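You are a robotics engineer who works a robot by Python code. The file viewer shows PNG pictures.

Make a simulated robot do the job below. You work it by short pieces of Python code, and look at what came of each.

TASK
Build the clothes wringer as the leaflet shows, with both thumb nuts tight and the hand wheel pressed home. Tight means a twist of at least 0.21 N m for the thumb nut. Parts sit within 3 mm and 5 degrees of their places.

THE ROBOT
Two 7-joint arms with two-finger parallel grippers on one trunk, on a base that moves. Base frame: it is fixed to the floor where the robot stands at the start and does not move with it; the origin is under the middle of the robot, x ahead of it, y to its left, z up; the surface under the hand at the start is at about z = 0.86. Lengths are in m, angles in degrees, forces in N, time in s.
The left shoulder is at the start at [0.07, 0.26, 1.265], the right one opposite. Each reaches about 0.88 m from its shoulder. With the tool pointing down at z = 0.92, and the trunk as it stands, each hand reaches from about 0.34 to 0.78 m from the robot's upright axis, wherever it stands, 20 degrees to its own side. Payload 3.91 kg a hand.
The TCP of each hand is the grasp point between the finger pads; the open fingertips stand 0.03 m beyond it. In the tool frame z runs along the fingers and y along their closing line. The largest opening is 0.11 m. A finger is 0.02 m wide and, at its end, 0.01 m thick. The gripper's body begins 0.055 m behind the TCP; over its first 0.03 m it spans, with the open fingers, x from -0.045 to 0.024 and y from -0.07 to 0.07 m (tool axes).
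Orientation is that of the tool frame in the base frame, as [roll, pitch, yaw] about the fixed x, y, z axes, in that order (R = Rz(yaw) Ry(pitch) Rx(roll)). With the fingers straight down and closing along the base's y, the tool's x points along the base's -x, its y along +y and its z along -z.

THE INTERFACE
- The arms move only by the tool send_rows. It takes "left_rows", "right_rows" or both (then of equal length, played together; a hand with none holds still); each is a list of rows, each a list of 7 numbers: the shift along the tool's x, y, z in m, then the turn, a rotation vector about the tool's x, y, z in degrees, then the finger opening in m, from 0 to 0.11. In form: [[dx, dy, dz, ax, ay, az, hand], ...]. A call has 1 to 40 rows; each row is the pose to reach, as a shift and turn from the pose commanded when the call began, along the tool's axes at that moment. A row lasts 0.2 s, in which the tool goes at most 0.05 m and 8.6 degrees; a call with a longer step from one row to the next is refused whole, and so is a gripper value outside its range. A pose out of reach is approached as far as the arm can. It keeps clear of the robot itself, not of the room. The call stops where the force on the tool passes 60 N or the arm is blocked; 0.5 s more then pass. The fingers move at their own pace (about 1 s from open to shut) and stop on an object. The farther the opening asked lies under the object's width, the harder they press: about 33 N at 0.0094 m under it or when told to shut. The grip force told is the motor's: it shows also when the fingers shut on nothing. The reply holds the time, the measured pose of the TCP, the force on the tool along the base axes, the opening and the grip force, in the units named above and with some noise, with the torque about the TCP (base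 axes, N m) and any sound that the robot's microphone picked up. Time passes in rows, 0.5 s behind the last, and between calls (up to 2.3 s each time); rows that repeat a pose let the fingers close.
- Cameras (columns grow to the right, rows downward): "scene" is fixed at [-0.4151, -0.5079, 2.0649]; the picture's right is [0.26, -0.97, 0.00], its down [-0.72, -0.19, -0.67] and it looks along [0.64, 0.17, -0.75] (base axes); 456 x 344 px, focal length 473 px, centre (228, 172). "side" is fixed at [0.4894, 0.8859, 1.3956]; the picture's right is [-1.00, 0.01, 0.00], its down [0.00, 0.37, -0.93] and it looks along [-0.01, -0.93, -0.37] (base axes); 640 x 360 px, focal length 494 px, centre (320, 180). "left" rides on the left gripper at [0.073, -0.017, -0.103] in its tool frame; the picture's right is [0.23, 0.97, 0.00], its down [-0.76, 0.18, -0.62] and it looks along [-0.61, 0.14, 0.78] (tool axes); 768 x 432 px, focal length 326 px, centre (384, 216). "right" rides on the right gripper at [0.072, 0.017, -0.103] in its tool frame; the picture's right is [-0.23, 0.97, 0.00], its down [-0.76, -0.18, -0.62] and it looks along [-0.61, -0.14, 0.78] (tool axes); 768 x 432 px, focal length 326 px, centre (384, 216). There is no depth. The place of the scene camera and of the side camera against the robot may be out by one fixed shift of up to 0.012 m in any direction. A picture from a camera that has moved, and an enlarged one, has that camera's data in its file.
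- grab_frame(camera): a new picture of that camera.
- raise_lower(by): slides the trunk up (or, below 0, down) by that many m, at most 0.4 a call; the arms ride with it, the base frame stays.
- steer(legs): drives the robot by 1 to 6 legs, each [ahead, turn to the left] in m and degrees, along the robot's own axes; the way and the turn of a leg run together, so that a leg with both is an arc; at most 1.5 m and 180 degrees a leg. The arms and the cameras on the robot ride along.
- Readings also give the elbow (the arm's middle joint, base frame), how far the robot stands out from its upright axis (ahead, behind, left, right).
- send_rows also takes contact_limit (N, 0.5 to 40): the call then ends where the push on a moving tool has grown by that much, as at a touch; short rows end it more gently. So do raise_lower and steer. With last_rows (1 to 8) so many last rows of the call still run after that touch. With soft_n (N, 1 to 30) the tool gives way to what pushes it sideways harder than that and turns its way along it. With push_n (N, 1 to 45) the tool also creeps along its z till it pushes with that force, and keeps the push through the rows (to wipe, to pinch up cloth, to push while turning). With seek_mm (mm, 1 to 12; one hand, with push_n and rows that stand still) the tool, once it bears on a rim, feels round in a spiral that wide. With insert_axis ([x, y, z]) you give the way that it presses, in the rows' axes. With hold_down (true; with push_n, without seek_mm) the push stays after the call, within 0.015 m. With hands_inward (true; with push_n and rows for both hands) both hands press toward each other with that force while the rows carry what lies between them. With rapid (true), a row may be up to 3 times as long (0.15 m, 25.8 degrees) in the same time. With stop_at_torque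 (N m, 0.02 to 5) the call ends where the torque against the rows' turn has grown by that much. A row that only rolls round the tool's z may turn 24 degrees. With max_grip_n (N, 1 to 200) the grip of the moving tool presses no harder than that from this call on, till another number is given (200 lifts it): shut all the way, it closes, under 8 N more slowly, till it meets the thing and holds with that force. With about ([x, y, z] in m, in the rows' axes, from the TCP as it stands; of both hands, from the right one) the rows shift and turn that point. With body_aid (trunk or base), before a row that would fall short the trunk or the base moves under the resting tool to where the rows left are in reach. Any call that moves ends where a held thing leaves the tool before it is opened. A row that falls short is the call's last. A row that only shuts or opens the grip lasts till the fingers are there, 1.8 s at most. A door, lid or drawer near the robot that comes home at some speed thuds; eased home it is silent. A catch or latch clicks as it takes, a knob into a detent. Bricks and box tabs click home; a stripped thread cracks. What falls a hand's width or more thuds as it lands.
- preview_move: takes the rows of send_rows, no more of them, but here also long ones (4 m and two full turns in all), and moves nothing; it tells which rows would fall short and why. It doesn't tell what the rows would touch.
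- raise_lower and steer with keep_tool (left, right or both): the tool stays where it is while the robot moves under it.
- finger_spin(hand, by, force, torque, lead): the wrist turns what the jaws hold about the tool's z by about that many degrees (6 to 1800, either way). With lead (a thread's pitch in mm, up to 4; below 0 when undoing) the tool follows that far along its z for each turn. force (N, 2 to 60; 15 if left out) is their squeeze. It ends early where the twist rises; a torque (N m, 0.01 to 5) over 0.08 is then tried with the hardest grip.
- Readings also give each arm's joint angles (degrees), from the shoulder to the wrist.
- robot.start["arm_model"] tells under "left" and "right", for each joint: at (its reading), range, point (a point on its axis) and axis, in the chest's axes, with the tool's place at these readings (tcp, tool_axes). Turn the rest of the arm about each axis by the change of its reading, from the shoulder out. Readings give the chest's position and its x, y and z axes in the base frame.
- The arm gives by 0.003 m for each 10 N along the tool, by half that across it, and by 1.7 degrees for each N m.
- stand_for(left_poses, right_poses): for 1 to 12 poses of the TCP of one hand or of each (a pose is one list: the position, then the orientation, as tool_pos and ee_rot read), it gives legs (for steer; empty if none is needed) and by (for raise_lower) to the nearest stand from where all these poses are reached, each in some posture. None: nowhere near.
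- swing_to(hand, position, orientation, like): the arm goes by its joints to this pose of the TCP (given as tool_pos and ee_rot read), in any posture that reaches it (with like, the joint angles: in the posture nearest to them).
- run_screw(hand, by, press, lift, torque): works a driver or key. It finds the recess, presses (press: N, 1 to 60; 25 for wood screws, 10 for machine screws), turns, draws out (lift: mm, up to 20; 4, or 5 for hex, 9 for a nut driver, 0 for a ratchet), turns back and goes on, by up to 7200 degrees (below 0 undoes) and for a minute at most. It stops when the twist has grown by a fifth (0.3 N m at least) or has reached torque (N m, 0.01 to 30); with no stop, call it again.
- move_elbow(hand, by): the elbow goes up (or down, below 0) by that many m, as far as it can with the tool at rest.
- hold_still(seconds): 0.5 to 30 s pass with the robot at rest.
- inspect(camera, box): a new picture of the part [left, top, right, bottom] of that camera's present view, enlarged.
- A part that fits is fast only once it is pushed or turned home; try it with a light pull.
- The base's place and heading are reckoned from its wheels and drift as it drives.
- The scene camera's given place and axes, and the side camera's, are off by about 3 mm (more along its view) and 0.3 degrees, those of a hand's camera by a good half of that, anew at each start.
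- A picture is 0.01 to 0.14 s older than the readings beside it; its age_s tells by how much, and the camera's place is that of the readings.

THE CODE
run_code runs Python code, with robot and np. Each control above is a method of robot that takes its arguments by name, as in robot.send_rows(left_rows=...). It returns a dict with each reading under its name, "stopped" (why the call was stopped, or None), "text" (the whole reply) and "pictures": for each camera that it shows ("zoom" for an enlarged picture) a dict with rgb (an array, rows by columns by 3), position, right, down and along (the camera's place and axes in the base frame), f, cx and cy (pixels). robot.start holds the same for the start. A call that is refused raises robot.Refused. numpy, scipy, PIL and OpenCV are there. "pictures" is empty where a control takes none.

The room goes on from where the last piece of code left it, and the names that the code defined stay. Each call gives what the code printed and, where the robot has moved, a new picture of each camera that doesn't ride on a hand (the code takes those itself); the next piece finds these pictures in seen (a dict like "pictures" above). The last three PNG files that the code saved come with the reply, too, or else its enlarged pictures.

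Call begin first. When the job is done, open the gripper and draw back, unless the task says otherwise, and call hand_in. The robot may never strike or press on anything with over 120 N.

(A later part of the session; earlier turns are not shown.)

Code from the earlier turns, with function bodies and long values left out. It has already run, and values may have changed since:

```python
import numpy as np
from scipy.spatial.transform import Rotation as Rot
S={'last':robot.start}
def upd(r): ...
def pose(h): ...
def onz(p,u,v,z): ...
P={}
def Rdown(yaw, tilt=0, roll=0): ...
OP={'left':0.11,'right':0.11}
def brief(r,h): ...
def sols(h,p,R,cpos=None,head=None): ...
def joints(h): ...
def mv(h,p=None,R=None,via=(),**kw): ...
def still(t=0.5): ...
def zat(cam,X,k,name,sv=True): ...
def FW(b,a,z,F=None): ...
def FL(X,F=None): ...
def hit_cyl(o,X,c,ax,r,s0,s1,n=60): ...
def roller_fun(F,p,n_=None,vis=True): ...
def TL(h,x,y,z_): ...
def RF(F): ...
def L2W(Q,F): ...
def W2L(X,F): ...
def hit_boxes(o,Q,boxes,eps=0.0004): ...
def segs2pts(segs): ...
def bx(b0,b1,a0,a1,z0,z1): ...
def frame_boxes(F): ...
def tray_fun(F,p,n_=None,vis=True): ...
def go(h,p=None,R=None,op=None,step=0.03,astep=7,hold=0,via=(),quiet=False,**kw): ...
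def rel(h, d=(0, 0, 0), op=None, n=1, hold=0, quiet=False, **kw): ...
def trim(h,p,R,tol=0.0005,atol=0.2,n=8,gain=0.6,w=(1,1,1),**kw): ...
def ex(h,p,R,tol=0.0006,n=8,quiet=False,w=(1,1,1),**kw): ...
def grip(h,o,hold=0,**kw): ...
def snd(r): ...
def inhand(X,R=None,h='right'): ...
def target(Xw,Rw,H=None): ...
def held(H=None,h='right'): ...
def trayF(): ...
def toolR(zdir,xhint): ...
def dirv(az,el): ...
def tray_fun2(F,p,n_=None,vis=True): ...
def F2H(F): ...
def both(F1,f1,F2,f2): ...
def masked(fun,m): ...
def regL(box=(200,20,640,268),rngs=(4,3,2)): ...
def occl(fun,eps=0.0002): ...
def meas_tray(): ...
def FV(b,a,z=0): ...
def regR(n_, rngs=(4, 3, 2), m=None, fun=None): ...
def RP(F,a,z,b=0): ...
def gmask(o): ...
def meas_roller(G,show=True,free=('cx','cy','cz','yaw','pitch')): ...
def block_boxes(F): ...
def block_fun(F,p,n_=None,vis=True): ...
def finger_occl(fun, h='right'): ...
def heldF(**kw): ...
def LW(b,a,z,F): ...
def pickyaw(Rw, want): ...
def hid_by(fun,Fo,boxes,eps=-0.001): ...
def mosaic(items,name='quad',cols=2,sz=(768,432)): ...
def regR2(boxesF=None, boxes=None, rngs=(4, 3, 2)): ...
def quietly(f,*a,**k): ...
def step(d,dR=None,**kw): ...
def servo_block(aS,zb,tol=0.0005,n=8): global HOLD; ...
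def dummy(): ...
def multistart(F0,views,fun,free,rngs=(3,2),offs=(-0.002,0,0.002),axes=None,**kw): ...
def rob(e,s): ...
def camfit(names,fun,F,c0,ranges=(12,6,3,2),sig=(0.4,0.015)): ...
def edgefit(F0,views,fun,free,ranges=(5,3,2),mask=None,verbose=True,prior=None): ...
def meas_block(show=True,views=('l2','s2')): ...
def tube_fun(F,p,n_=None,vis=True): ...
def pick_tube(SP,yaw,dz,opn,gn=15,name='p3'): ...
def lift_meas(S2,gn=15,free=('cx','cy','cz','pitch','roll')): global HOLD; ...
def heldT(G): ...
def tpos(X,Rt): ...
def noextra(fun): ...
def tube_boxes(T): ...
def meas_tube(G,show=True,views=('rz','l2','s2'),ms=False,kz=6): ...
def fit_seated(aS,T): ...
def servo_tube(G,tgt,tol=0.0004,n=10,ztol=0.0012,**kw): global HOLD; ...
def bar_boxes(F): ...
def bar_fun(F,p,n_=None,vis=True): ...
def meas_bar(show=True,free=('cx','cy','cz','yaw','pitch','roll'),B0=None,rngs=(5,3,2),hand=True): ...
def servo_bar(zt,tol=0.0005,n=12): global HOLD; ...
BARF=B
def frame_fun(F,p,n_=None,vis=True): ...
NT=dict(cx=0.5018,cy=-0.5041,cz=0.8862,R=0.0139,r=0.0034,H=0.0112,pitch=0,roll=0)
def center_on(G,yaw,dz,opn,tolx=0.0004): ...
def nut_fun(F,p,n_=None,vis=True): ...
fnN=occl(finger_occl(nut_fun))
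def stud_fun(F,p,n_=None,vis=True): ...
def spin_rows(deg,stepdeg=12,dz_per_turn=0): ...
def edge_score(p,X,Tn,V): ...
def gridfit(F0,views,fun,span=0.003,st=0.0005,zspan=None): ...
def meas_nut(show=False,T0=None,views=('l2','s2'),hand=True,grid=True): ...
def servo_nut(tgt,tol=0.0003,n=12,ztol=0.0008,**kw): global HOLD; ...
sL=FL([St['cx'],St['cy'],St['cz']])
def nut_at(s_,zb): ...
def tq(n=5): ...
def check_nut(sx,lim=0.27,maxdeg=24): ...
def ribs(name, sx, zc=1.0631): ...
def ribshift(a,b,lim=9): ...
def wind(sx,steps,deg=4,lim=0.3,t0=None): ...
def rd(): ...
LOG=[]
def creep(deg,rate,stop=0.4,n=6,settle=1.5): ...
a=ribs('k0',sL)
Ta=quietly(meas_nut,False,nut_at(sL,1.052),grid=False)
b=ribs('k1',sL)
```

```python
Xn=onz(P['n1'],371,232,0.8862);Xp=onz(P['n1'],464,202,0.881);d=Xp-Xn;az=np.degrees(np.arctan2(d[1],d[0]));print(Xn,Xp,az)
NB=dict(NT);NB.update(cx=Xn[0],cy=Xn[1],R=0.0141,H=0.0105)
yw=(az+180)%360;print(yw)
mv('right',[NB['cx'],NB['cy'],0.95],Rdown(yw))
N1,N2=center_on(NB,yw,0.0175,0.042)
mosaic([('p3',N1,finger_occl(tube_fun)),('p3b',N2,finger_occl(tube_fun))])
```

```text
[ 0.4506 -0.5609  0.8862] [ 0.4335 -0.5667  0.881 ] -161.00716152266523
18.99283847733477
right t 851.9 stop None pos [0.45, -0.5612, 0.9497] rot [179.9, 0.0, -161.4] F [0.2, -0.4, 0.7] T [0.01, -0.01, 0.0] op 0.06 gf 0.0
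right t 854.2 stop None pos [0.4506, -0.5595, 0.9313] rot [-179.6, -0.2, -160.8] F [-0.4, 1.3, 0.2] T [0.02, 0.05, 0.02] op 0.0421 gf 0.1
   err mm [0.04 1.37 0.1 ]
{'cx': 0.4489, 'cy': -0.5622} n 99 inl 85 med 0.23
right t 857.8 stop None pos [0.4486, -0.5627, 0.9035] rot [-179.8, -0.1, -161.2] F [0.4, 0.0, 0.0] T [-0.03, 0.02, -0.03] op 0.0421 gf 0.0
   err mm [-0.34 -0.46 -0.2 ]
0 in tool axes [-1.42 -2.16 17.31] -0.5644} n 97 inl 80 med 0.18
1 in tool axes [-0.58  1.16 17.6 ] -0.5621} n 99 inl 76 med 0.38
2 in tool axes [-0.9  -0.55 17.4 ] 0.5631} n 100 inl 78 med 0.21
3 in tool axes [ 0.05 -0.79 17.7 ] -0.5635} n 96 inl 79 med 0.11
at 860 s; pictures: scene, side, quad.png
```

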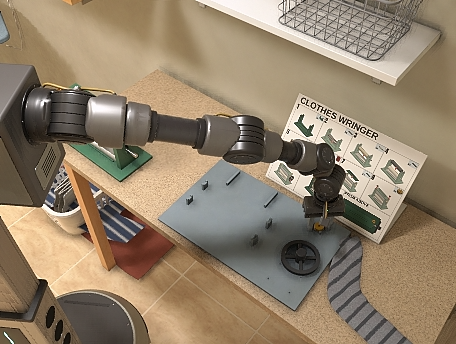

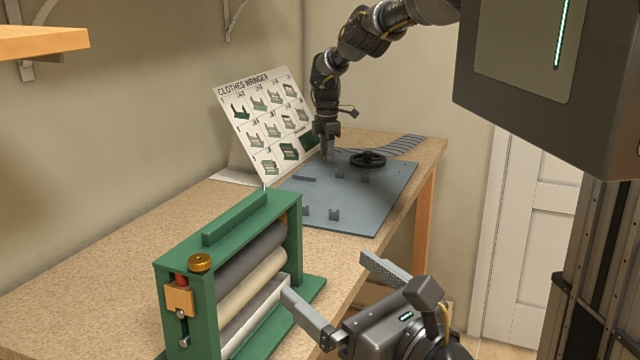

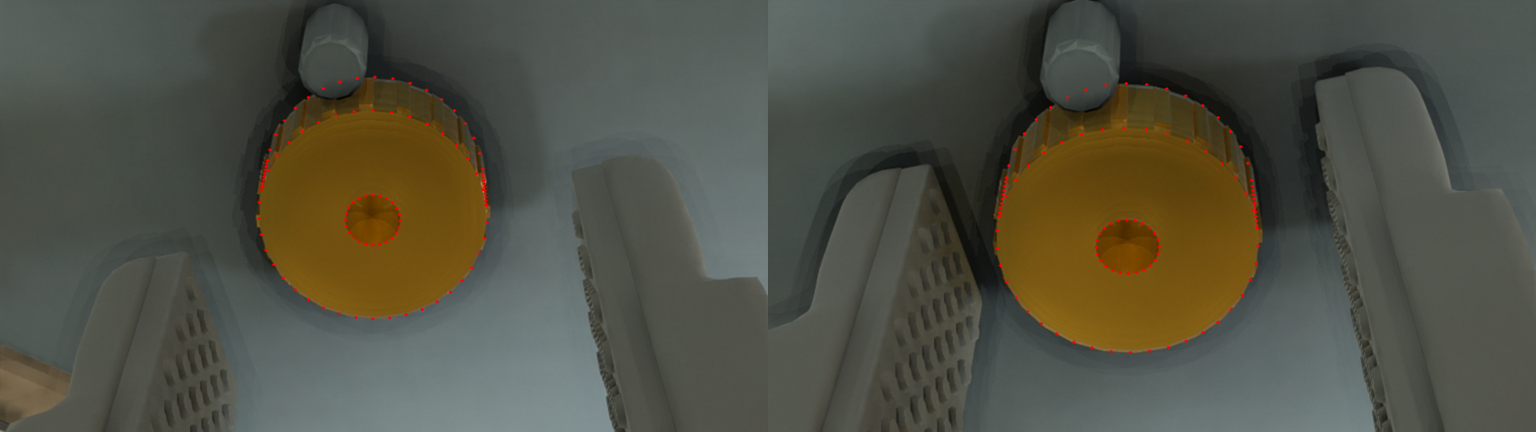

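```python
r=grip('right',0.0,hold=1,max_grip_n=20);snd(r)
HOLD=(np.array([0,0,0.018]),pose('right')[1].inv())
r=rel('right',(0,0,0.025),n=5,contact_limit=8);r=rel('right',(0,0,0.075),n=4);still()
zat('right',held()[0]-[0,0,0.005],4,'p4')
Rt=Rdown(155);stR=np.array([0.028,-0.1282])
r=mv('right',[0.58,-0.05,1.135],Rt,via=[([0.48,-0.40,1.03],Rdown(80)),([0.55,-0.17,1.07],Rt)]);snd(r)
r=mv('right',tpos(FW(*stR,1.11),Rt),Rt);print(joints('right'))
ex('right',tpos(FW(*stR,1.092),Rt),Rt,n=2,step=0.01,contact_limit=3)
T=meas_nut(False,views=('rz','l2','s2'))
X=FW(*stR,1.064);StR=edgefit(dict(cx=X[0],cy=X[1],cz=X[2],R=0.0029,r=0.0021),['l2','s2'],stud_fun,['cx','cy','cz'],(2,1.5),prior=dict(cx=0.0005,cy=0.0005,cz=0.0003));sR=FL([StR['cx'],StR['cy'],StR['cz']]);print(sR)
mosaic([(n_,T,both(T,fnN,StR,stud_fun)) for n_ in('rz','l2','s2')])
```

```text
right t 861.0 stop None pos [0.4521, -0.5629, 0.9038] rot [-179.9, -0.2, -160.8] F [-1.0, 1.0, 0.8] T [-0.03, 0.02, 0.01] op 0.0266 gf 18.2
  >> right joints allow a turn about the tool's z of: [120.0, -260.0]
right t 862.6 stop None pos [0.451, -0.5604, 0.9277] rot [-179.8, -0.2, -160.9] F [-1.4, 0.2, -0.5] T [-0.01, -0.02, 0.01] op 0.0266 gf 18.6
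right t 863.9 stop None pos [0.4502, -0.562, 1.0031] rot [179.8, -0.1, -160.9] F [0.1, 0.5, -1.4] T [0.02, 0.01, 0.01] op 0.0266 gf 18.4
right t 869.8 stop None pos [0.5807, -0.0511, 1.1362] rot [-179.9, -0.4, -25.1] F [-0.2, -0.4, 0.9] T [-0.02, -0.01, 0.01] op 0.0266 gf 18.2
  >> right joints allow a turn about the tool's z of: [160.0, -180.0]
right t 871.4 stop None pos [0.5802, 0.0906, 1.1271] rot [179.8, 0.1, -25.2] F [-0.5, 0.2, -0.9] T [0.01, 0.0, 0.0] op 0.0266 gf 18.5
[ 107.    33.3 -114.   124.2  -70.3    3.9   33.2]
right t 873.9 stop None pos [0.5801, 0.0899, 1.1105] rot [179.8, 0.1, -25.2] F [0.5, 0.2, 0.2] T [0.02, 0.02, -0.01] op 0.0266 gf 18.8
   err mm [-0.2   0.72  0.5 ]
[-0.1038  0.0883 -0.0909] [ 0.7417  2.6852 -0.8834] 208 197 0.2
[-0.0068  0.0318 -0.0154] [-0.1433 -0.2286 -1.0662] 262 238 0.2
{'cx': 0.5813, 'cy': 0.0901, 'cz': 1.0933, 'pitch': -0.1833, 'roll': 0.2224} n 165 inl 134 med 0.23
nut bottom [  28.49 -126.99 1077.27] in tool [ 1.03 -0.78 17.22]
{'cx': 0.5802, 'cy': 0.089, 'cz': 1.0639} n 81 inl 64 med 0.2
[ 0.028  -0.1284  1.0639]
at 874 s; pictures: scene, side, p4.png, quad.png
```

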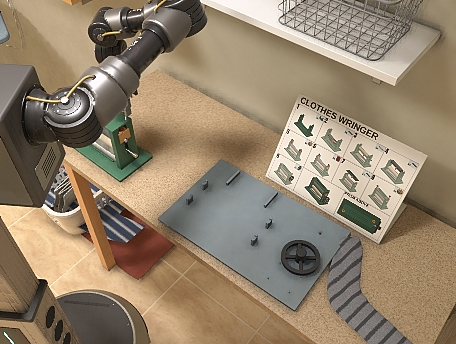

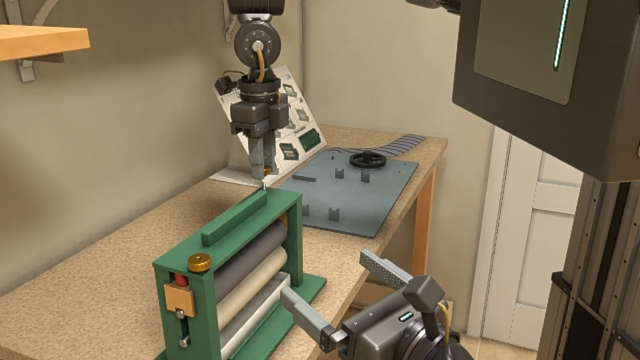

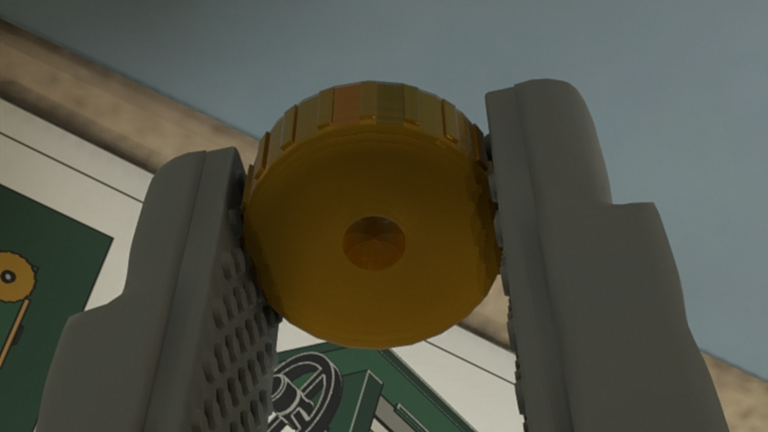

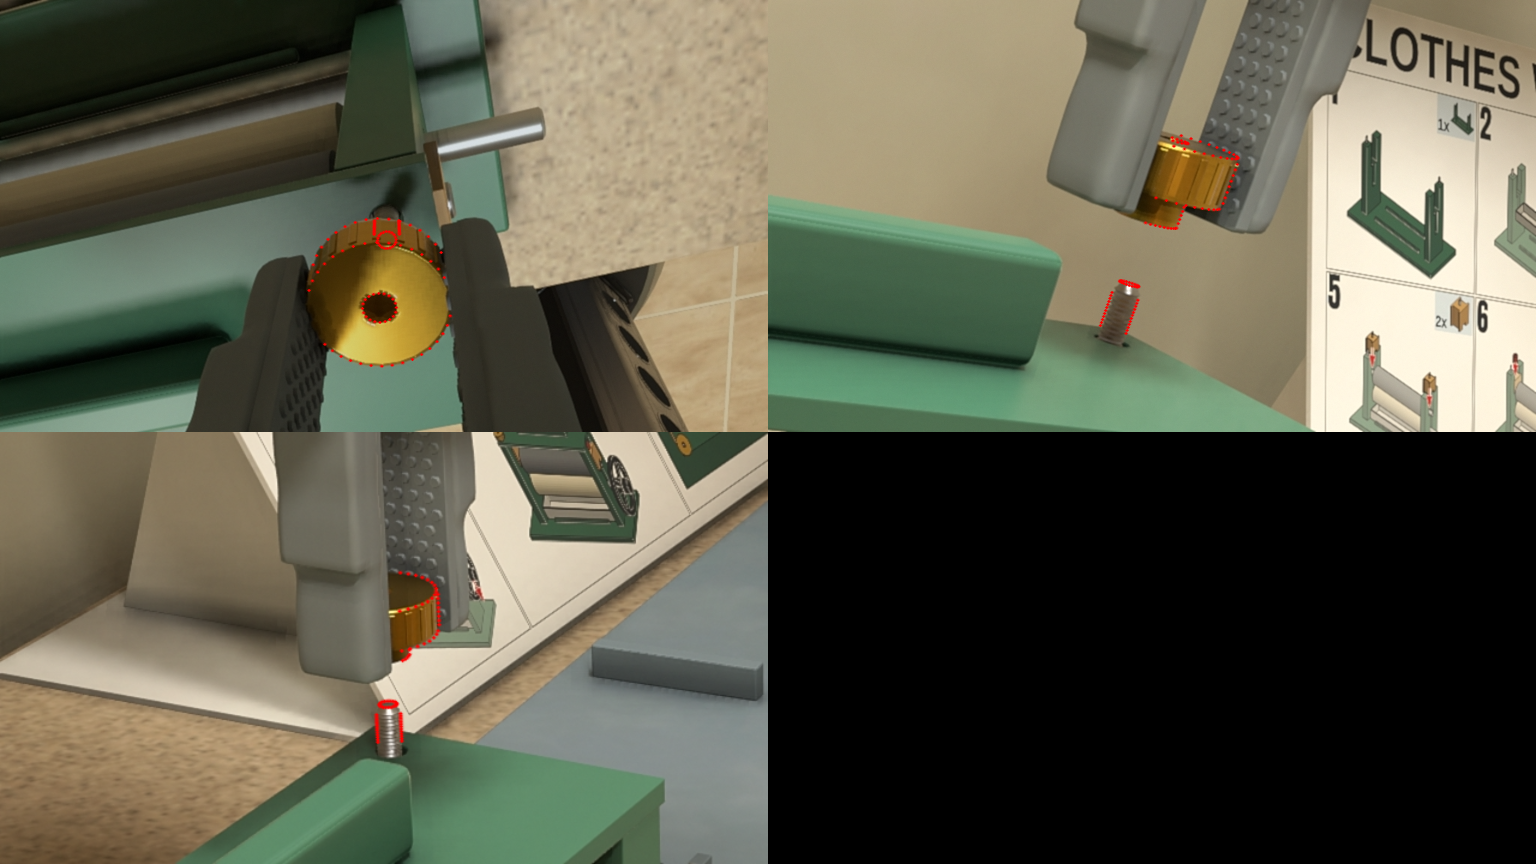

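```python
HOLD=(np.array([0.0003,0,0.0175]),HOLD[1])
r=upd(robot.send_rows(right_rows=spin_rows(-129)));still();brief(r,'right');print(joints('right'))
HOLD=(HOLD[0],pose('right')[1].inv())
T=servo_nut([sR[0],sR[1],1.0655],views=('rz','l2','s2'))
r=rel('right',FV(0,0,-0.012),n=20,contact_limit=3);snd(r);print(FL(held()[0]))
T=meas_nut(True,views=('rz','l2','s2'))
```

```text
right t 876.6 stop None pos [0.5789, 0.0901, 1.1098] rot [179.9, 0.1, 103.7] F [0.6, 0.1, -0.8] T [-0.01, -0.01, -0.02] op 0.0266 gf 18.8
[ 107.6   32.  -119.6  123.8  -65.3    1.6  -96. ]
0 err [  2.48  -3.61 -11.15] tilt 0.32 0.17 F [0.1, -0.3, -0.8]
1 err [ 0.68 -0.44 -3.53] tilt 0.41 0.31 F [-0.1, -0.5, -1.5]
2 err [ 0.2  -0.62 -1.26] tilt 0.5 0.36 F [0.7, 0.5, -0.6]
3 err [-0.03 -0.76 -0.87] tilt 0.56 0.39 F [-0.3, -0.1, -0.1]
4 err [-0.14  0.58 -0.48] tilt 0.51 0.46 F [0.2, 0.3, -0.5]
5 err [ 0.37 -0.44 -0.08] tilt 0.54 0.51 F [-0.9, -0.1, -0.6]
6 err [ 0.28 -0.27  0.2 ] tilt 0.54 0.54 F [0.5, -0.7, -0.3]
right t 885.5 stop stopped in row 19 (right hand): the force on the tool changed by as much as was asked; the commanded pose now lies on the row's line, as far along as the tool got pos [0.581, 0.0856, 1.0891] rot [179.8, 0.1, 103.7] F [-1.0, 0.1, 0.5] T [0.02, -0.06, 0.0] op 0.0264 gf 17.7
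  >> right joints allow a turn about the tool's z of: [270.0, -70.0]
  >> stopped in row 19 (right hand): the force on the tool changed by as much as was asked; the commanded pose now lies on the row's line, as far along as the tool got
[ 0.0278 -0.128   1.0727]
[-0.1132  0.045  -0.0671] [-0.0557  2.2225  0.9324] 207 193 0.21
[ 0.0146 -0.0026  0.0384] [ 1.0409 -1.7762 -1.2565] 42 42 0.09
{'cx': 0.5802, 'cy': 0.0893, 'cz': 1.0719, 'pitch': 0.4745, 'roll': 0.4425} n 251 inl 228 med 0.14
nut bottom [  27.69 -128.02 1055.86] in tool [ 3.85  0.07 17.24]
at 886 s; pictures: scene, side, quad.png
```

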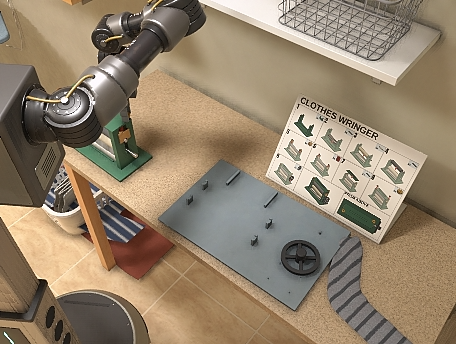

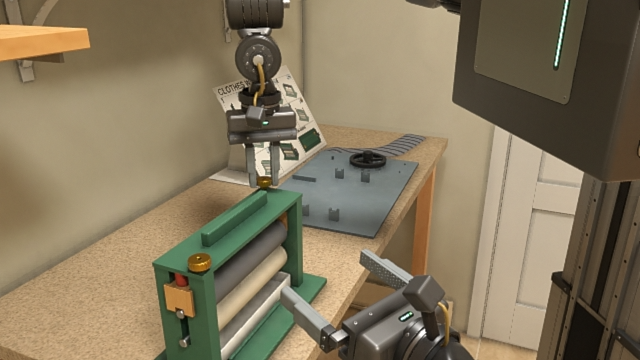

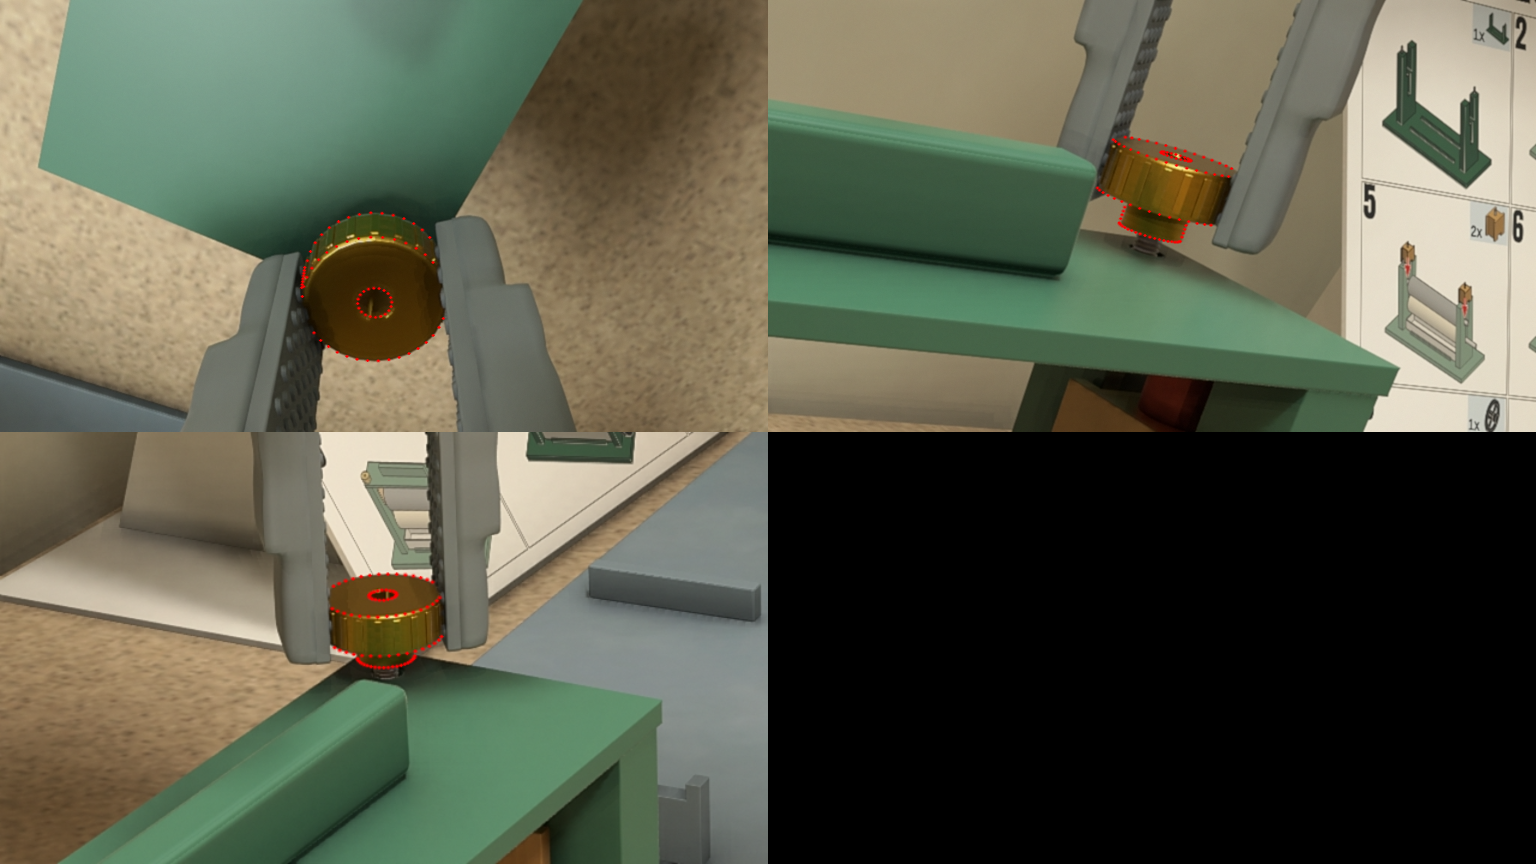

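```python
HOLD=F2H(T)
r=upd(robot.send_rows(right_rows=[[0,0,0,0,0,0,0.0]]*3+spin_rows(180,10),push_n=3,stop_at_torque=0.15));brief(r,'right');snd(r);print(joints('right'))
T=meas_nut(False,nut_at(sR,1.0554),views=('rz','l2','s2'),grid=False)
r=upd(robot.send_rows(right_rows=[[0,0,0,0,0,0,0.038]],max_grip_n=200));OP['right']=0.038
r=upd(robot.send_rows(right_rows=spin_rows(-60)));brief(r,'right');print(joints('right'))
r=upd(robot.finger_spin(hand='right',by=1080,force=15,lead=1.0));brief(r,'right');snd(r);print(joints('right'));OP['right']=round(r['right_opening'],4)
T=meas_nut(True,nut_at(sR,1.0524),views=('rz','l2','s2'),grid=False)
```

```text
right t 890.5 stop None pos [0.5806, 0.0891, 1.0896] rot [-179.7, 0.2, -76.2] F [-1.4, 3.4, 2.1] T [0.14, 0.08, 0.01] op 0.0253 gf 19.7
  >> right joints allow a turn about the tool's z of: [90.0, -250.0]
[  97.3   35.2 -108.4  122.3  -74.5   -2.7   81.5]
[-0.1512  0.0998 -0.0666] [-1.0771  1.5943  0.5063] 205 193 0.22
[0.0557 0.1026 0.0236] [-0.8805  0.7792  0.2573] 190 179 0.18
{'cx': 0.5803, 'cy': 0.0893, 'cz': 1.0713, 'pitch': -0.088, 'roll': 0.1309} n 234 inl 193 med 0.18
nut bottom [  27.92 -128.14 1055.3 ] in tool [-0.2   0.35 18.3 ]
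right t 893.2 stop None pos [0.582, 0.0853, 1.0872] rot [-179.9, 0.1, -15.9] F [-0.1, -0.3, -0.5] T [-0.01, 0.0, -0.02] op 0.0385 gf 0.1
[  99.9   34.3 -113.3  122.   -70.5   -2.2   21.1]
right t 953.1 stop None pos [0.5808, 0.0887, 1.0834] rot [-179.6, 0.7, -146.7] F [-0.4, -0.5, -1.0] T [0.0, 0.06, 0.0] op 0.0426 gf 0.1
  >> fingers rolled: 1030.0
  >> strokes: 7
[ 89.   35.9 -97.4 121.5 -83.8  -5.6 151.7]
[-0.0726  0.0189 -0.0622] [0.4215 1.5429 1.7156] 207 190 0.21
[ 0.0412 -0.0558 -0.0323] [ 1.784  -1.1615  1.3266] 143 135 0.15
{'cx': 0.5803, 'cy': 0.0892, 'cz': 1.0685, 'pitch': 0.0242, 'roll': 0.2588} n 166 inl 140 med 0.2
nut bottom [  27.95 -128.2  1052.45] in tool [ 0.31  0.78 14.94]
at 953 s; pictures: scene, side, quad.png
```

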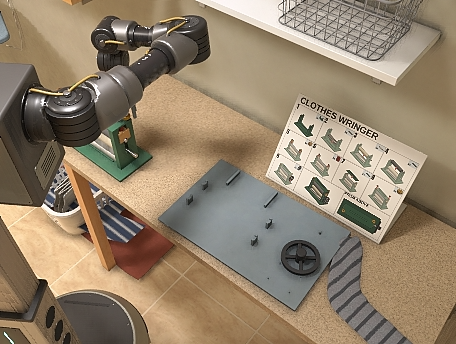

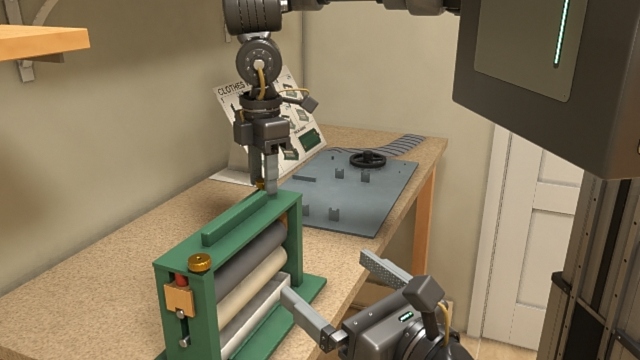

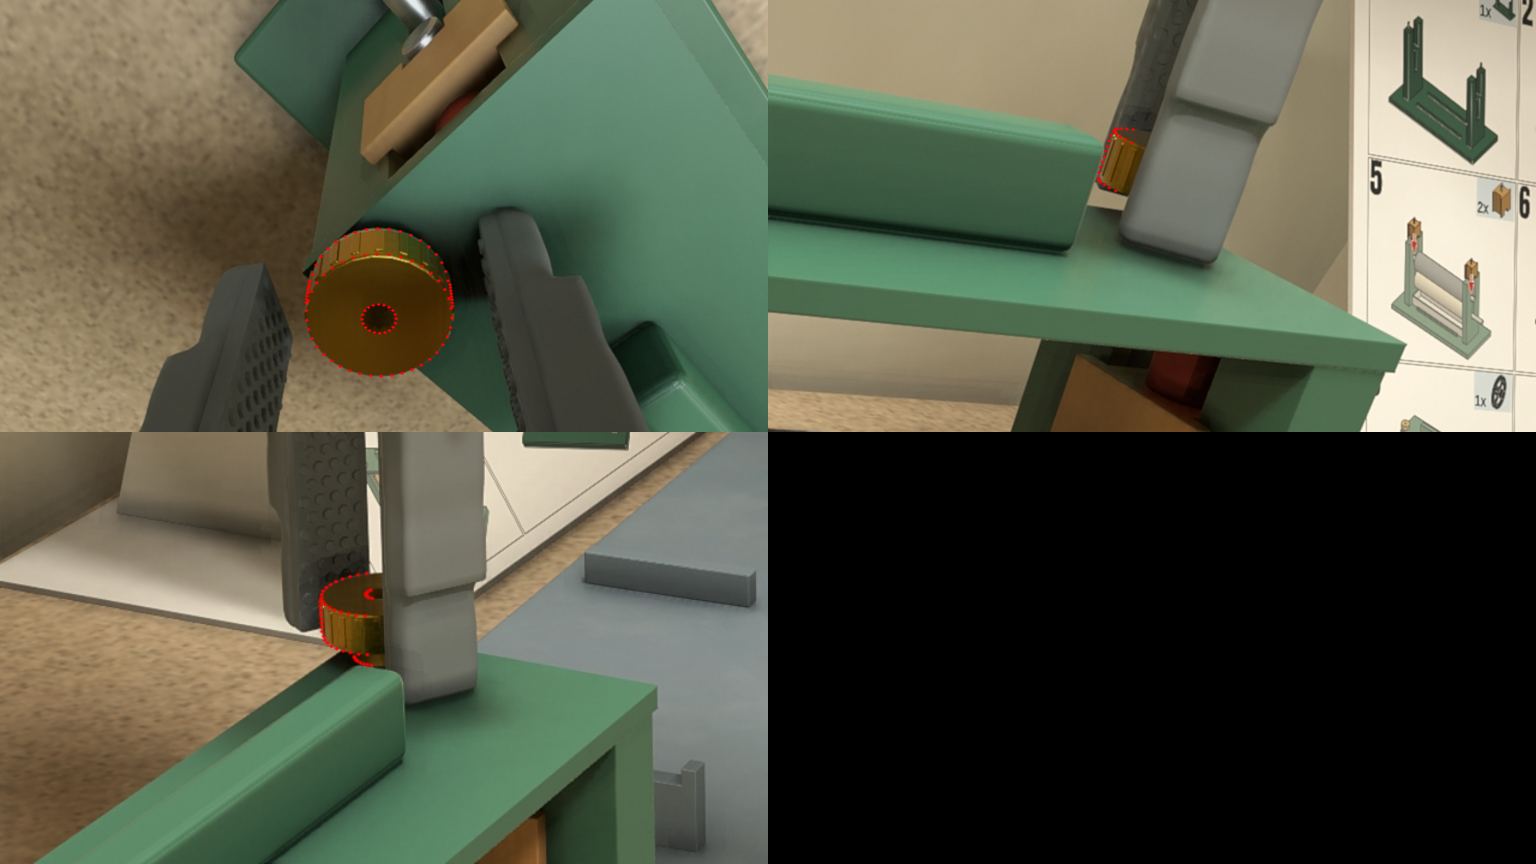

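```python
rel('right',(0,0,0.004),n=2)
r=upd(robot.send_rows(right_rows=spin_rows(-280)));brief(r,'right');print(joints('right'))
def center_tool_on_nut(sx,zb,dz=0.0185):
    for i in range(6):
        zat('right',FW(sx[0],sx[1],zb+0.011),4,'p3b',False)
        G=nut_at(sx,zb);G=gridfit(G,['p3b'],finger_occl(nut_fun),0.004,0.0005,0.0)
        G=quietly(edgefit,G,['p3b'],finger_occl(nut_fun),['cx','cy'],(3,2));d=inhand([G['cx'],G['cy'],G['cz']])[0]
        R=pose('right')[1];zt=R.apply([0,0,1]);dr=np.cross(zt,[0,0,-1])
        print(i,'in tool',np.round(d*1000,2),'tilt',np.round(np.degrees(dr),2))
        if abs(d[0])<0.0006 and abs(d[1])<0.0007 and abs(d[2]-dz)<0.001 and np.degrees(np.linalg.norm(dr))<0.5:break
        step(R.apply(d-[0,0,dz])*0.6,Rot.from_rotvec(dr*0.6),contact_limit=4)
center_tool_on_nut(sR,1.0524)
grip('right',0.0,hold=1,max_grip_n=200)
def stepturn(deg,rate=20,stop=0.15,n=3):
    k=max(1,int(round(deg/(rate*0.2))));rows=[[0,0,0.001*deg/360*(i+1)/k,0,0,deg*(i+1)/k,0.0] for i in range(k)]
    y0=joints('right')[6];R0=pose('right')[1]
    r=upd(robot.send_rows(right_rows=rows,stop_at_torque=stop));t1=r['right_ft_torque'][2]
    extra=[l[:60] for l in r['text'].split('\n') if not any(l.startswith(k_) for k_ in('time_s','left_','right','trunk','robot x','stands','chest'))]
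    still(1);t,f=tq(n);S['ang']+=np.degrees((R0.inv()*pose('right')[1]).as_rotvec()[2])
    print('ang',round(S['ang'],1),'moving',t1,'rest',round(t[2],3),np.round(f,1),S['last']['right_opening'],extra);return t[2],r
S['ang']=1210
for i in range(14):
    t,r=stepturn(20)
    if r['stopped']:break
```

```text
right t 954.0 stop None pos [0.5804, 0.0876, 1.0872] rot [-179.5, 0.6, -146.7] F [0.4, -0.1, 0.3] T [0.01, 0.02, 0.01] op 0.0426 gf 0.0
right t 959.2 stop None pos [0.5792, 0.0878, 1.0879] rot [179.1, 0.3, 133.2] F [0.2, 0.3, -0.6] T [-0.01, 0.0, -0.01] op 0.0426 gf 0.0
[ 104.2   32.  -120.8  122.9  -63.9   -2.8 -126.7]
0 in tool [-1.69  0.94 19.53] tilt [-0.4   0.86  0.  ]
1 in tool [-0.65 -2.34 19.2 ] tilt [0.37 0.48 0.  ]
2 in tool [-0.57 -1.3  18.7 ] tilt [-0.08 -0.21 -0.  ]
3 in tool [ 0.19  1.05 18.3 ] tilt [-0.08 -0.21 -0.  ]
4 in tool [ 0.08  0.96 18.3 ] tilt [-0.08 -0.21 -0.  ]
5 in tool [ 0.46  1.81 18.19] tilt [0.43 0.27 0.  ]
right t 964.2 stop None pos [0.5818, 0.0862, 1.0874] rot [-180.0, -0.1, 133.2] F [-1.9, -2.7, 0.4] T [-0.05, 0.0, -0.01] op 0.0261 gf 32.9
ang 1229.9 moving 0.04 rest -0.027 [-2.4 -2.5  0.4] 0.0261 []
ang 1249.8 moving 0.05 rest 0.043 [-4.1 -3.5  0.1] 0.025 []
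ang 1269.8 moving 0.03 rest -0.027 [-4.5 -3.3  0.3] 0.0249 []
ang 1289.7 moving 0.04 rest -0.027 [-7.  -2.4 -0.6] 0.0249 []
ang 1309.7 moving 0.04 rest 0.02 [-6.2 -1.1  0.2] 0.0249 []
ang 1329.6 moving 0.01 rest 0.023 [-6.4 -1.2  0. ] 0.0249 []
ang 1349.4 moving 0.04 rest 0.04 [-6.2 -0.3  2.6] 0.0249 []
ang 1369.5 moving 0.01 rest 0.007 [-6.4  0.6  2.6] 0.0249 []
ang 1389.6 moving 0.01 rest 0.017 [-5.   3.2  0. ] 0.0249 []
ang 1409.5 moving 0.01 rest 0.017 [-5.   2.4  0. ] 0.0249 []
ang 1429.6 moving 0.07 rest -0.01 [-3.9  2.8 -0.2] 0.0249 []
ang 1449.9 moving 0.06 rest 0.047 [-4.1  2.7  2.3] 0.0249 []
ang 1469.7 moving 0.15 rest 0.053 [-1.1  1.7  3.8] 0.0249 []
ang 1489.7 moving 0.18 rest 0.1 [-0.6  1.6  3.1] 0.0249 []
at 1022 s; pictures: scene, side, 1759_zoom.png, 1762_zoom.png, 1765_zoom.png
```

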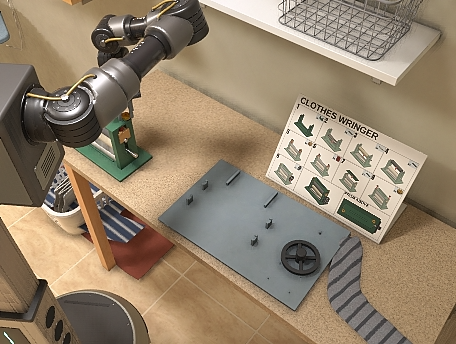

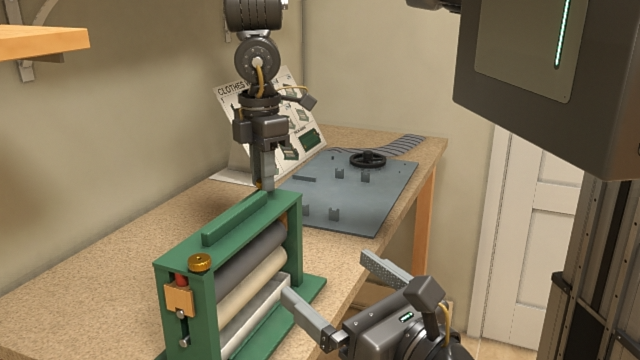

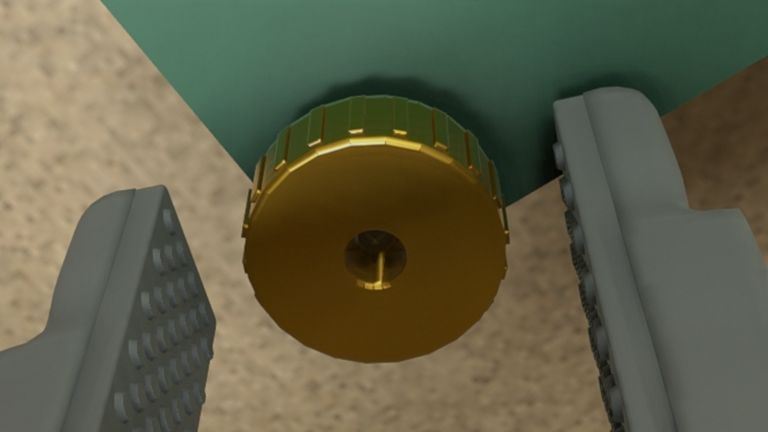

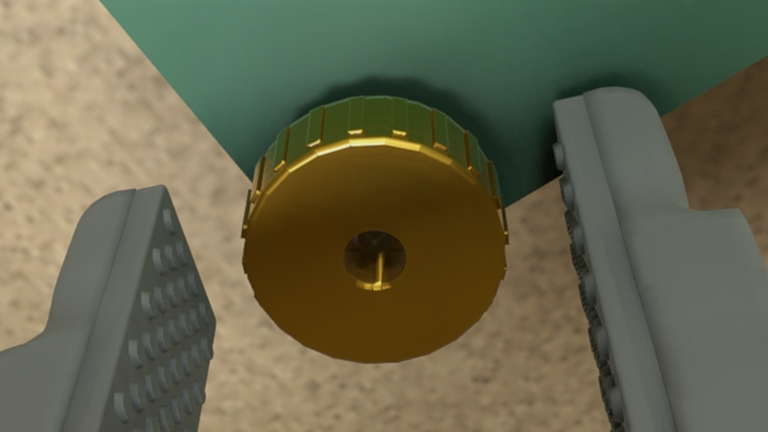

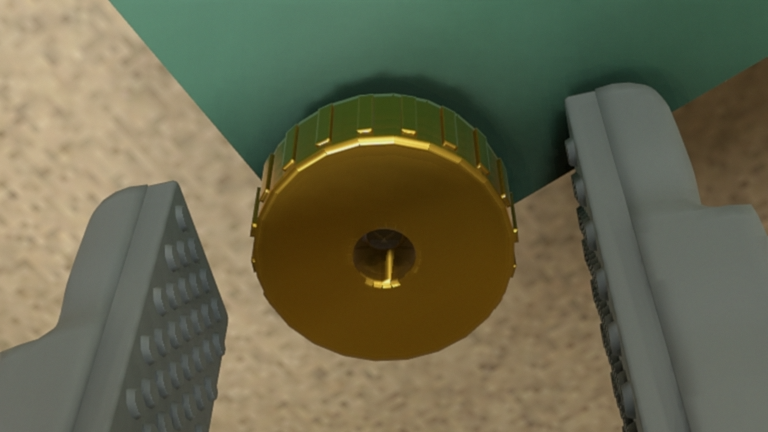

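```python
import inspect as _i
print(pose('right'), joints('right'), S.keys())
```

```text
(array([0.581 , 0.0888, 1.087 ]), Rotation.from_matrix(array([[-0.8339, -0.5519,  0.001 ],
                            [-0.5519,  0.8339,  0.0048],
                            [-0.0035,  0.0035, -1.    ]]))) [  99.8   34.1 -113.2  121.9  -70.4   -2.4  151.7] dict_keys(['last', 'D', 'fn', 'CL', 'ffun', 'log', 'fn2', 'fnb', 'bias', 'ang'])
at 1022 s; pictures: none, as the robot has not moved
```

```python
grip('right',0.04,hold=3)
r=upd(robot.send_rows(right_rows=spin_rows(-180,20)));brief(r,'right')
center_tool_on_nut(sR,1.0521)
t0,f0=tq(4);print('zero',t0,f0)
grip('right',0.0,hold=2,max_grip_n=200);t,f=tq(4);print('gripped',t,f,S['last']['right_opening'])
print(joints('right'))
```

```text
right t 1023.0 stop None pos [0.5816, 0.0886, 1.0862] rot [179.9, 0.3, -146.5] F [-0.2, -0.3, 0.5] T [0.02, -0.01, 0.01] op 0.0403 gf 0.2
right t 1025.3 stop None pos [0.5815, 0.0881, 1.0868] rot [-179.9, -0.1, 33.4] F [-0.2, 0.1, 0.0] T [-0.01, 0.02, 0.01] op 0.0403 gf 0.1
0 in tool [-2.01 -0.89 18.7 ] tilt [-0.14  0.03  0.  ]
1 in tool [-0.17 -3.11 18.61] tilt [-0.14  0.03  0.  ]
2 in tool [-1.59  1.58 17.69] tilt [-0.19  0.11  0.  ]
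3 in tool [-0.34 -0.39 16.8 ] tilt [-0.14  0.03  0.  ]
4 in tool [-0.03  0.02 18.6 ] tilt [-0.14  0.03  0.  ]
zero [0.0025 0.01   0.    ] [ 0.5  -0.35  0.1 ]
right t 1031.0 stop None pos [0.5785, 0.0872, 1.0886] rot [179.8, 0.4, 33.4] F [0.3, -1.3, 1.5] T [-0.16, 0.0, 0.01] op 0.025 gf 33.0
gripped [-0.0975  0.0125  0.0125] [-0.225 -1.175  1.6  ] 0.025
[ 105.1   31.6 -121.   122.6  -64.3   -1.   -26.5]
at 1033 s; pictures: scene, side, 1848_zoom.png, 1851_zoom.png, 1854_zoom.png
```

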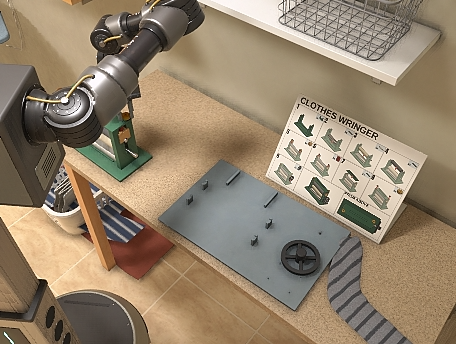

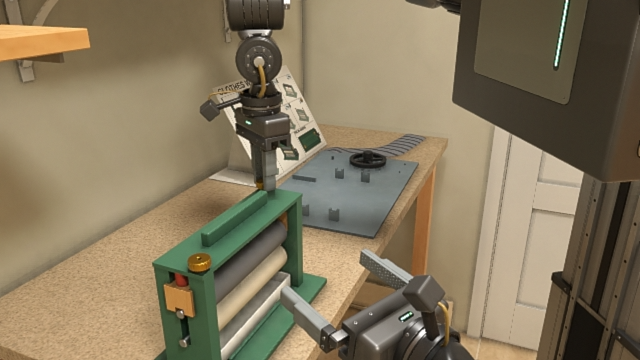

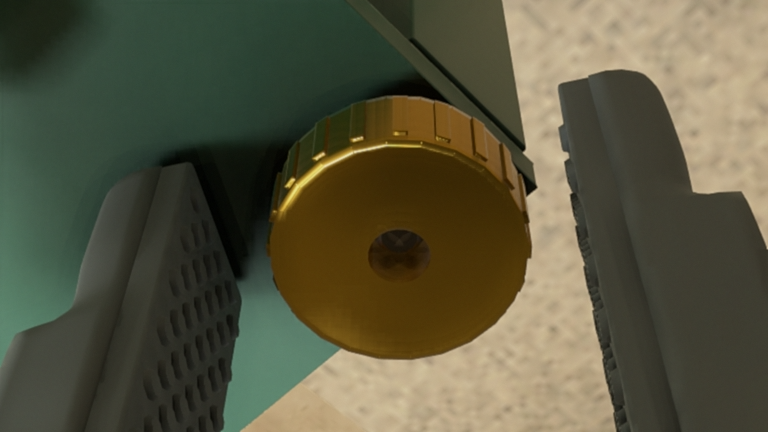

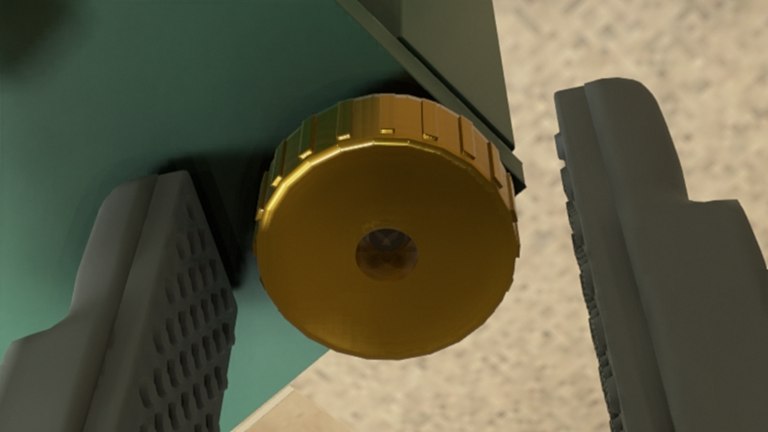

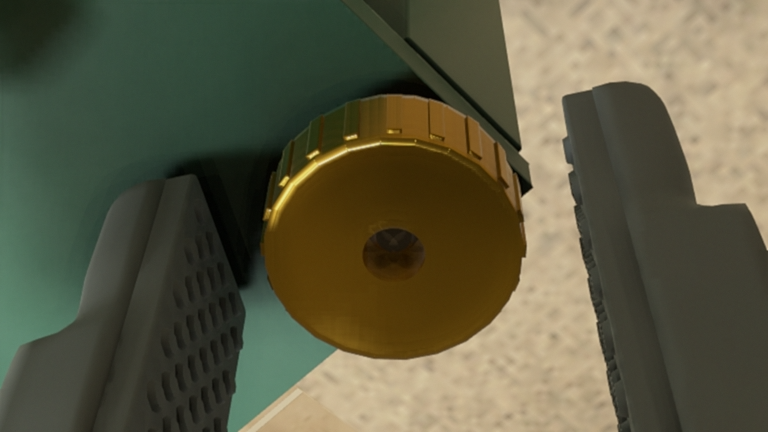

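```python
for i in range(4):
    t,r=stepturn(10,rate=10,stop=0.33)
    if r['stopped'] or r['right_ft_torque'][2]>0.3: print(r['stopped']);break
```

```text
ang 1499.5 moving 0.15 rest 0.063 [-2.6 -0.8  3.3] 0.025 []
ang 1509.5 moving 0.24 rest 0.1 [-2.4 -1.   0.3] 0.025 []
ang 1519.7 moving 0.25 rest 0.087 [-0.1  0.6  0.2] 0.025 []
ang 1529.5 moving 0.3 rest 0.09 [-1.3  2.2  3.1] 0.025 []
at 1052 s; pictures: scene, side
```

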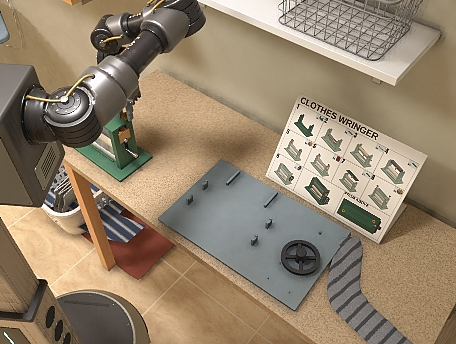

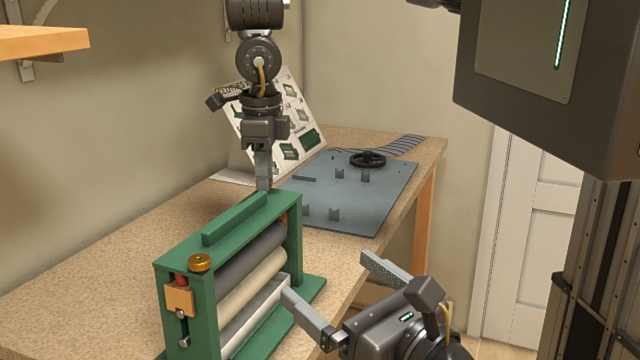

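```python
t,r=stepturn(10,rate=10,stop=0.33);print(r['stopped'])
print(r['text'])
t,r=stepturn(6,rate=10,stop=0.2);print(r['stopped'])
print(r['text'])
```

```text
ang 1539.5 moving 0.33 rest 0.097 [-0.7  3.1  2.9] 0.025 []
None
time_s: 1054.3
left_tool_pos: [0.463, 0.4152, 1.0718]
left_ee_rot: [2.5, -83.1, 127.0]
left_force: [0.3, -0.4, -0.4]
left_ft_torque: [0.03, -0.01, 0.0]
left_opening: 0.11
left_gripper_force: 0.1
left_joint angles: [42.4, 49.7, -114.9, 119.7, 47.1, 10.9, -143.5]
left_elbow: [0.2609, 0.8039, 1.1825]
right_tool_pos: [0.5787, 0.0896, 1.0878]
right_ee_rot: [179.9, 0.1, -15.9]
right_force: [-1.2, 2.4, 2.4]
right_ft_torque: [0.03, 0.03, 0.33]
right_opening: 0.025
right_gripper_force: 32.7
right_joint angles: [103.4, 32.5, -118.6, 122.5, -66.1, -1.3, 22.3]
right_elbow: [0.5783, -0.1267, 1.4473]
right joints allow a turn about the tool's z of: [150.0, -190.0]
trunk travel left (down, up): [-0.898, 0.042]
robot x, y, heading: [0.1058, 0.2449, 9.9]
stands out: [0.521, 0.284, 0.607, 0.516]
chest position: [0.1112, 0.2434, 1.3876]
chest axes: [[0.9862, 0.1658, 0.0001], [-0.1658, 0.9862, -0.0006], [-0.0002, 0.0006, 1.0]]
ang 1540.2 moving -0.14 rest 0.08 [-1.4  2.9  0.2] 0.025 ['stopped in row 3 (right hand): the torque grew by the amount']
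stopped in row 3 (right hand): the torque grew by the amount asked; the commanded pose is now the measured one
time_s: 1057.7
left_tool_pos: [0.4632, 0.4152, 1.0718]
left_ee_rot: [2.6, -83.0, 126.8]
left_force: [0.2, 0.4, 0.6]
left_ft_torque: [0.03, 0.0, 0.0]
left_opening: 0.11
left_gripper_force: 0.1
left_joint angles: [42.4, 49.7, -114.9, 119.8, 47.1, 10.9, -143.5]
left_elbow: [0.2609, 0.8039, 1.1825]
right_tool_pos: [0.5793, 0.0882, 1.0878]
right_ee_rot: [179.9, 0.2, -17.3]
right_force: [-0.7, 3.8, -0.2]
right_ft_torque: [0.06, 0.0, -0.14]
right_opening: 0.025
right_gripper_force: 32.9
right_joint angles: [103.3, 32.6, -118.3, 122.5, -66.3, -1.3, 23.6]
right_elbow: [0.5766, -0.1247, 1.4509]
right joints allow a turn about the tool's z of: [150.0, -190.0]
trunk travel left (down, up): [-0.897, 0.043]
robot x, y, heading: [0.1058, 0.2449, 9.9]
stands out: [0.52, 0.284, 0.607, 0.517]
chest position: [0.1113, 0.2435, 1.3875]
chest axes: [[0.9862, 0.1658, 0.0], [-0.1658, 0.9862, -0.0006], [-0.0001, 0.0006, 1.0]]
stopped in row 3 (right hand): the torque grew by the amount asked; the commanded pose is now the measured one
at 1060 s; pictures: scene, side
```

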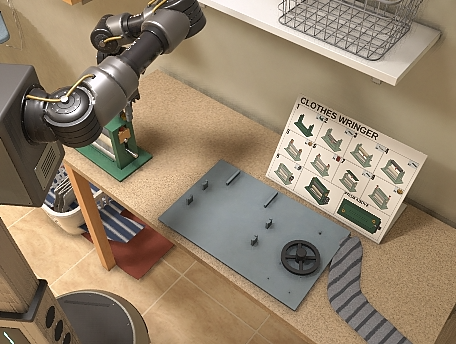

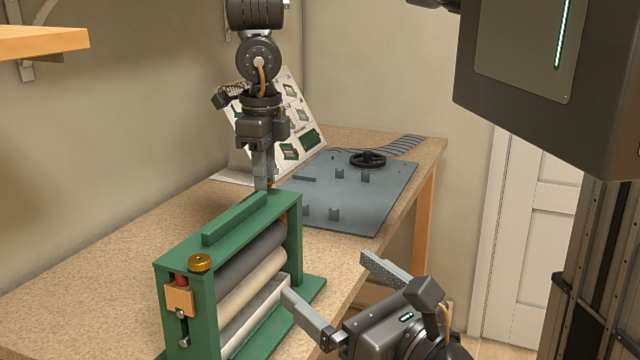

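```python
grip('right',0.04,hold=3)
rel('right',(0,0,0.05),n=3)
print(joints('right'))
X=FW(sL[0],sL[1],1.0681+0.0185)
for yw in (89.2,89.2+60,89.2+90,89.2+180,89.2-180):
    s_=sols('right',X,Rdown(yw));print(yw,np.round(s_[:2],0) if len(s_) else None)
```

```text
right t 1061.3 stop None pos [0.5785, 0.0881, 1.0865] rot [179.9, 0.2, -17.1] F [-0.4, 0.3, 0.5] T [-0.03, -0.01, 0.0] op 0.0401 gf 0.1
right t 1062.4 stop None pos [0.5782, 0.089, 1.1379] rot [179.9, 0.2, -17.1] F [-0.5, -0.1, 0.0] T [0.02, 0.03, 0.02] op 0.0401 gf 0.0
[ 109.3   33.5 -115.1  125.3  -69.3    5.3   25.8]
89.2 [[  16.   99.   -7. -116.   76.  -66.   15.   94.    1.    0.    1.]
 [  16.  100.   -7. -118.   77.  -64.   16.   95.    1.    0.    1.]]
149.2 [[  16.   99.   -7. -116.   76.  -66.   15.   34.    1.    0.    1.]
 [  16.  100.   -7. -118.   77.  -64.   16.   35.    1.    0.    1.]]
179.2 [[  16.   99.   -7. -116.   76.  -66.   15.    4.    1.    0.    1.]
 [  16.  100.   -7. -118.   77.  -64.   16.    5.    1.    0.    1.]]
269.2 [[  16.   99.   -7. -116.   76.  -66.   15.  -86.    1.    0.    1.]
 [  16.  100.   -7. -118.   77.  -64.   16.  -85.    1.    0.    1.]]
-90.8 [[  16.   99.   -7. -116.   76.  -66.   15.  -86.    1.    0.    1.]
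 [  16.  100.   -7. -118.   77.  -64.   16.  -85.    1.    0.    1.]]
at 1062 s; pictures: scene, side
```

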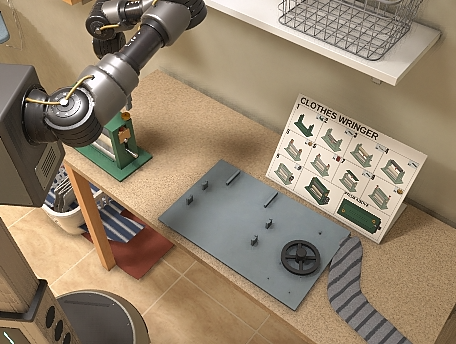

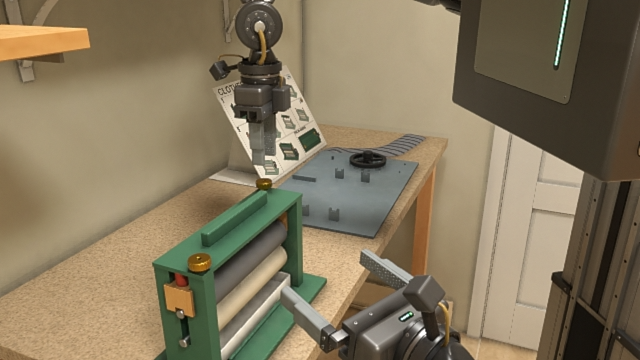

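```python
X=FW(sL[0],sL[1],1.0681+0.0185)
mv('right',X+[0,0,0.05],Rdown(89.2),hold=1)
ex('right',X+[0,0,0.02],Rdown(89.2),n=3,contact_limit=4)
zat('right',FW(sL[0],sL[1],1.063),3,'a')
```

```text
right t 1065.5 stop None pos [0.6385, 0.3448, 1.1362] rot [-179.9, -0.1, -90.7] F [0.7, -0.2, 0.3] T [0.0, 0.01, 0.0] op 0.0401 gf 0.0
right t 1069.4 stop None pos [0.6382, 0.3449, 1.1066] rot [179.8, 0.4, -91.2] F [0.9, -0.1, -0.1] T [-0.01, 0.0, 0.03] op 0.0401 gf 0.0
   err mm [ 0.46 -0.78  0.  ]
at 1069 s; pictures: scene, side, a.png
```

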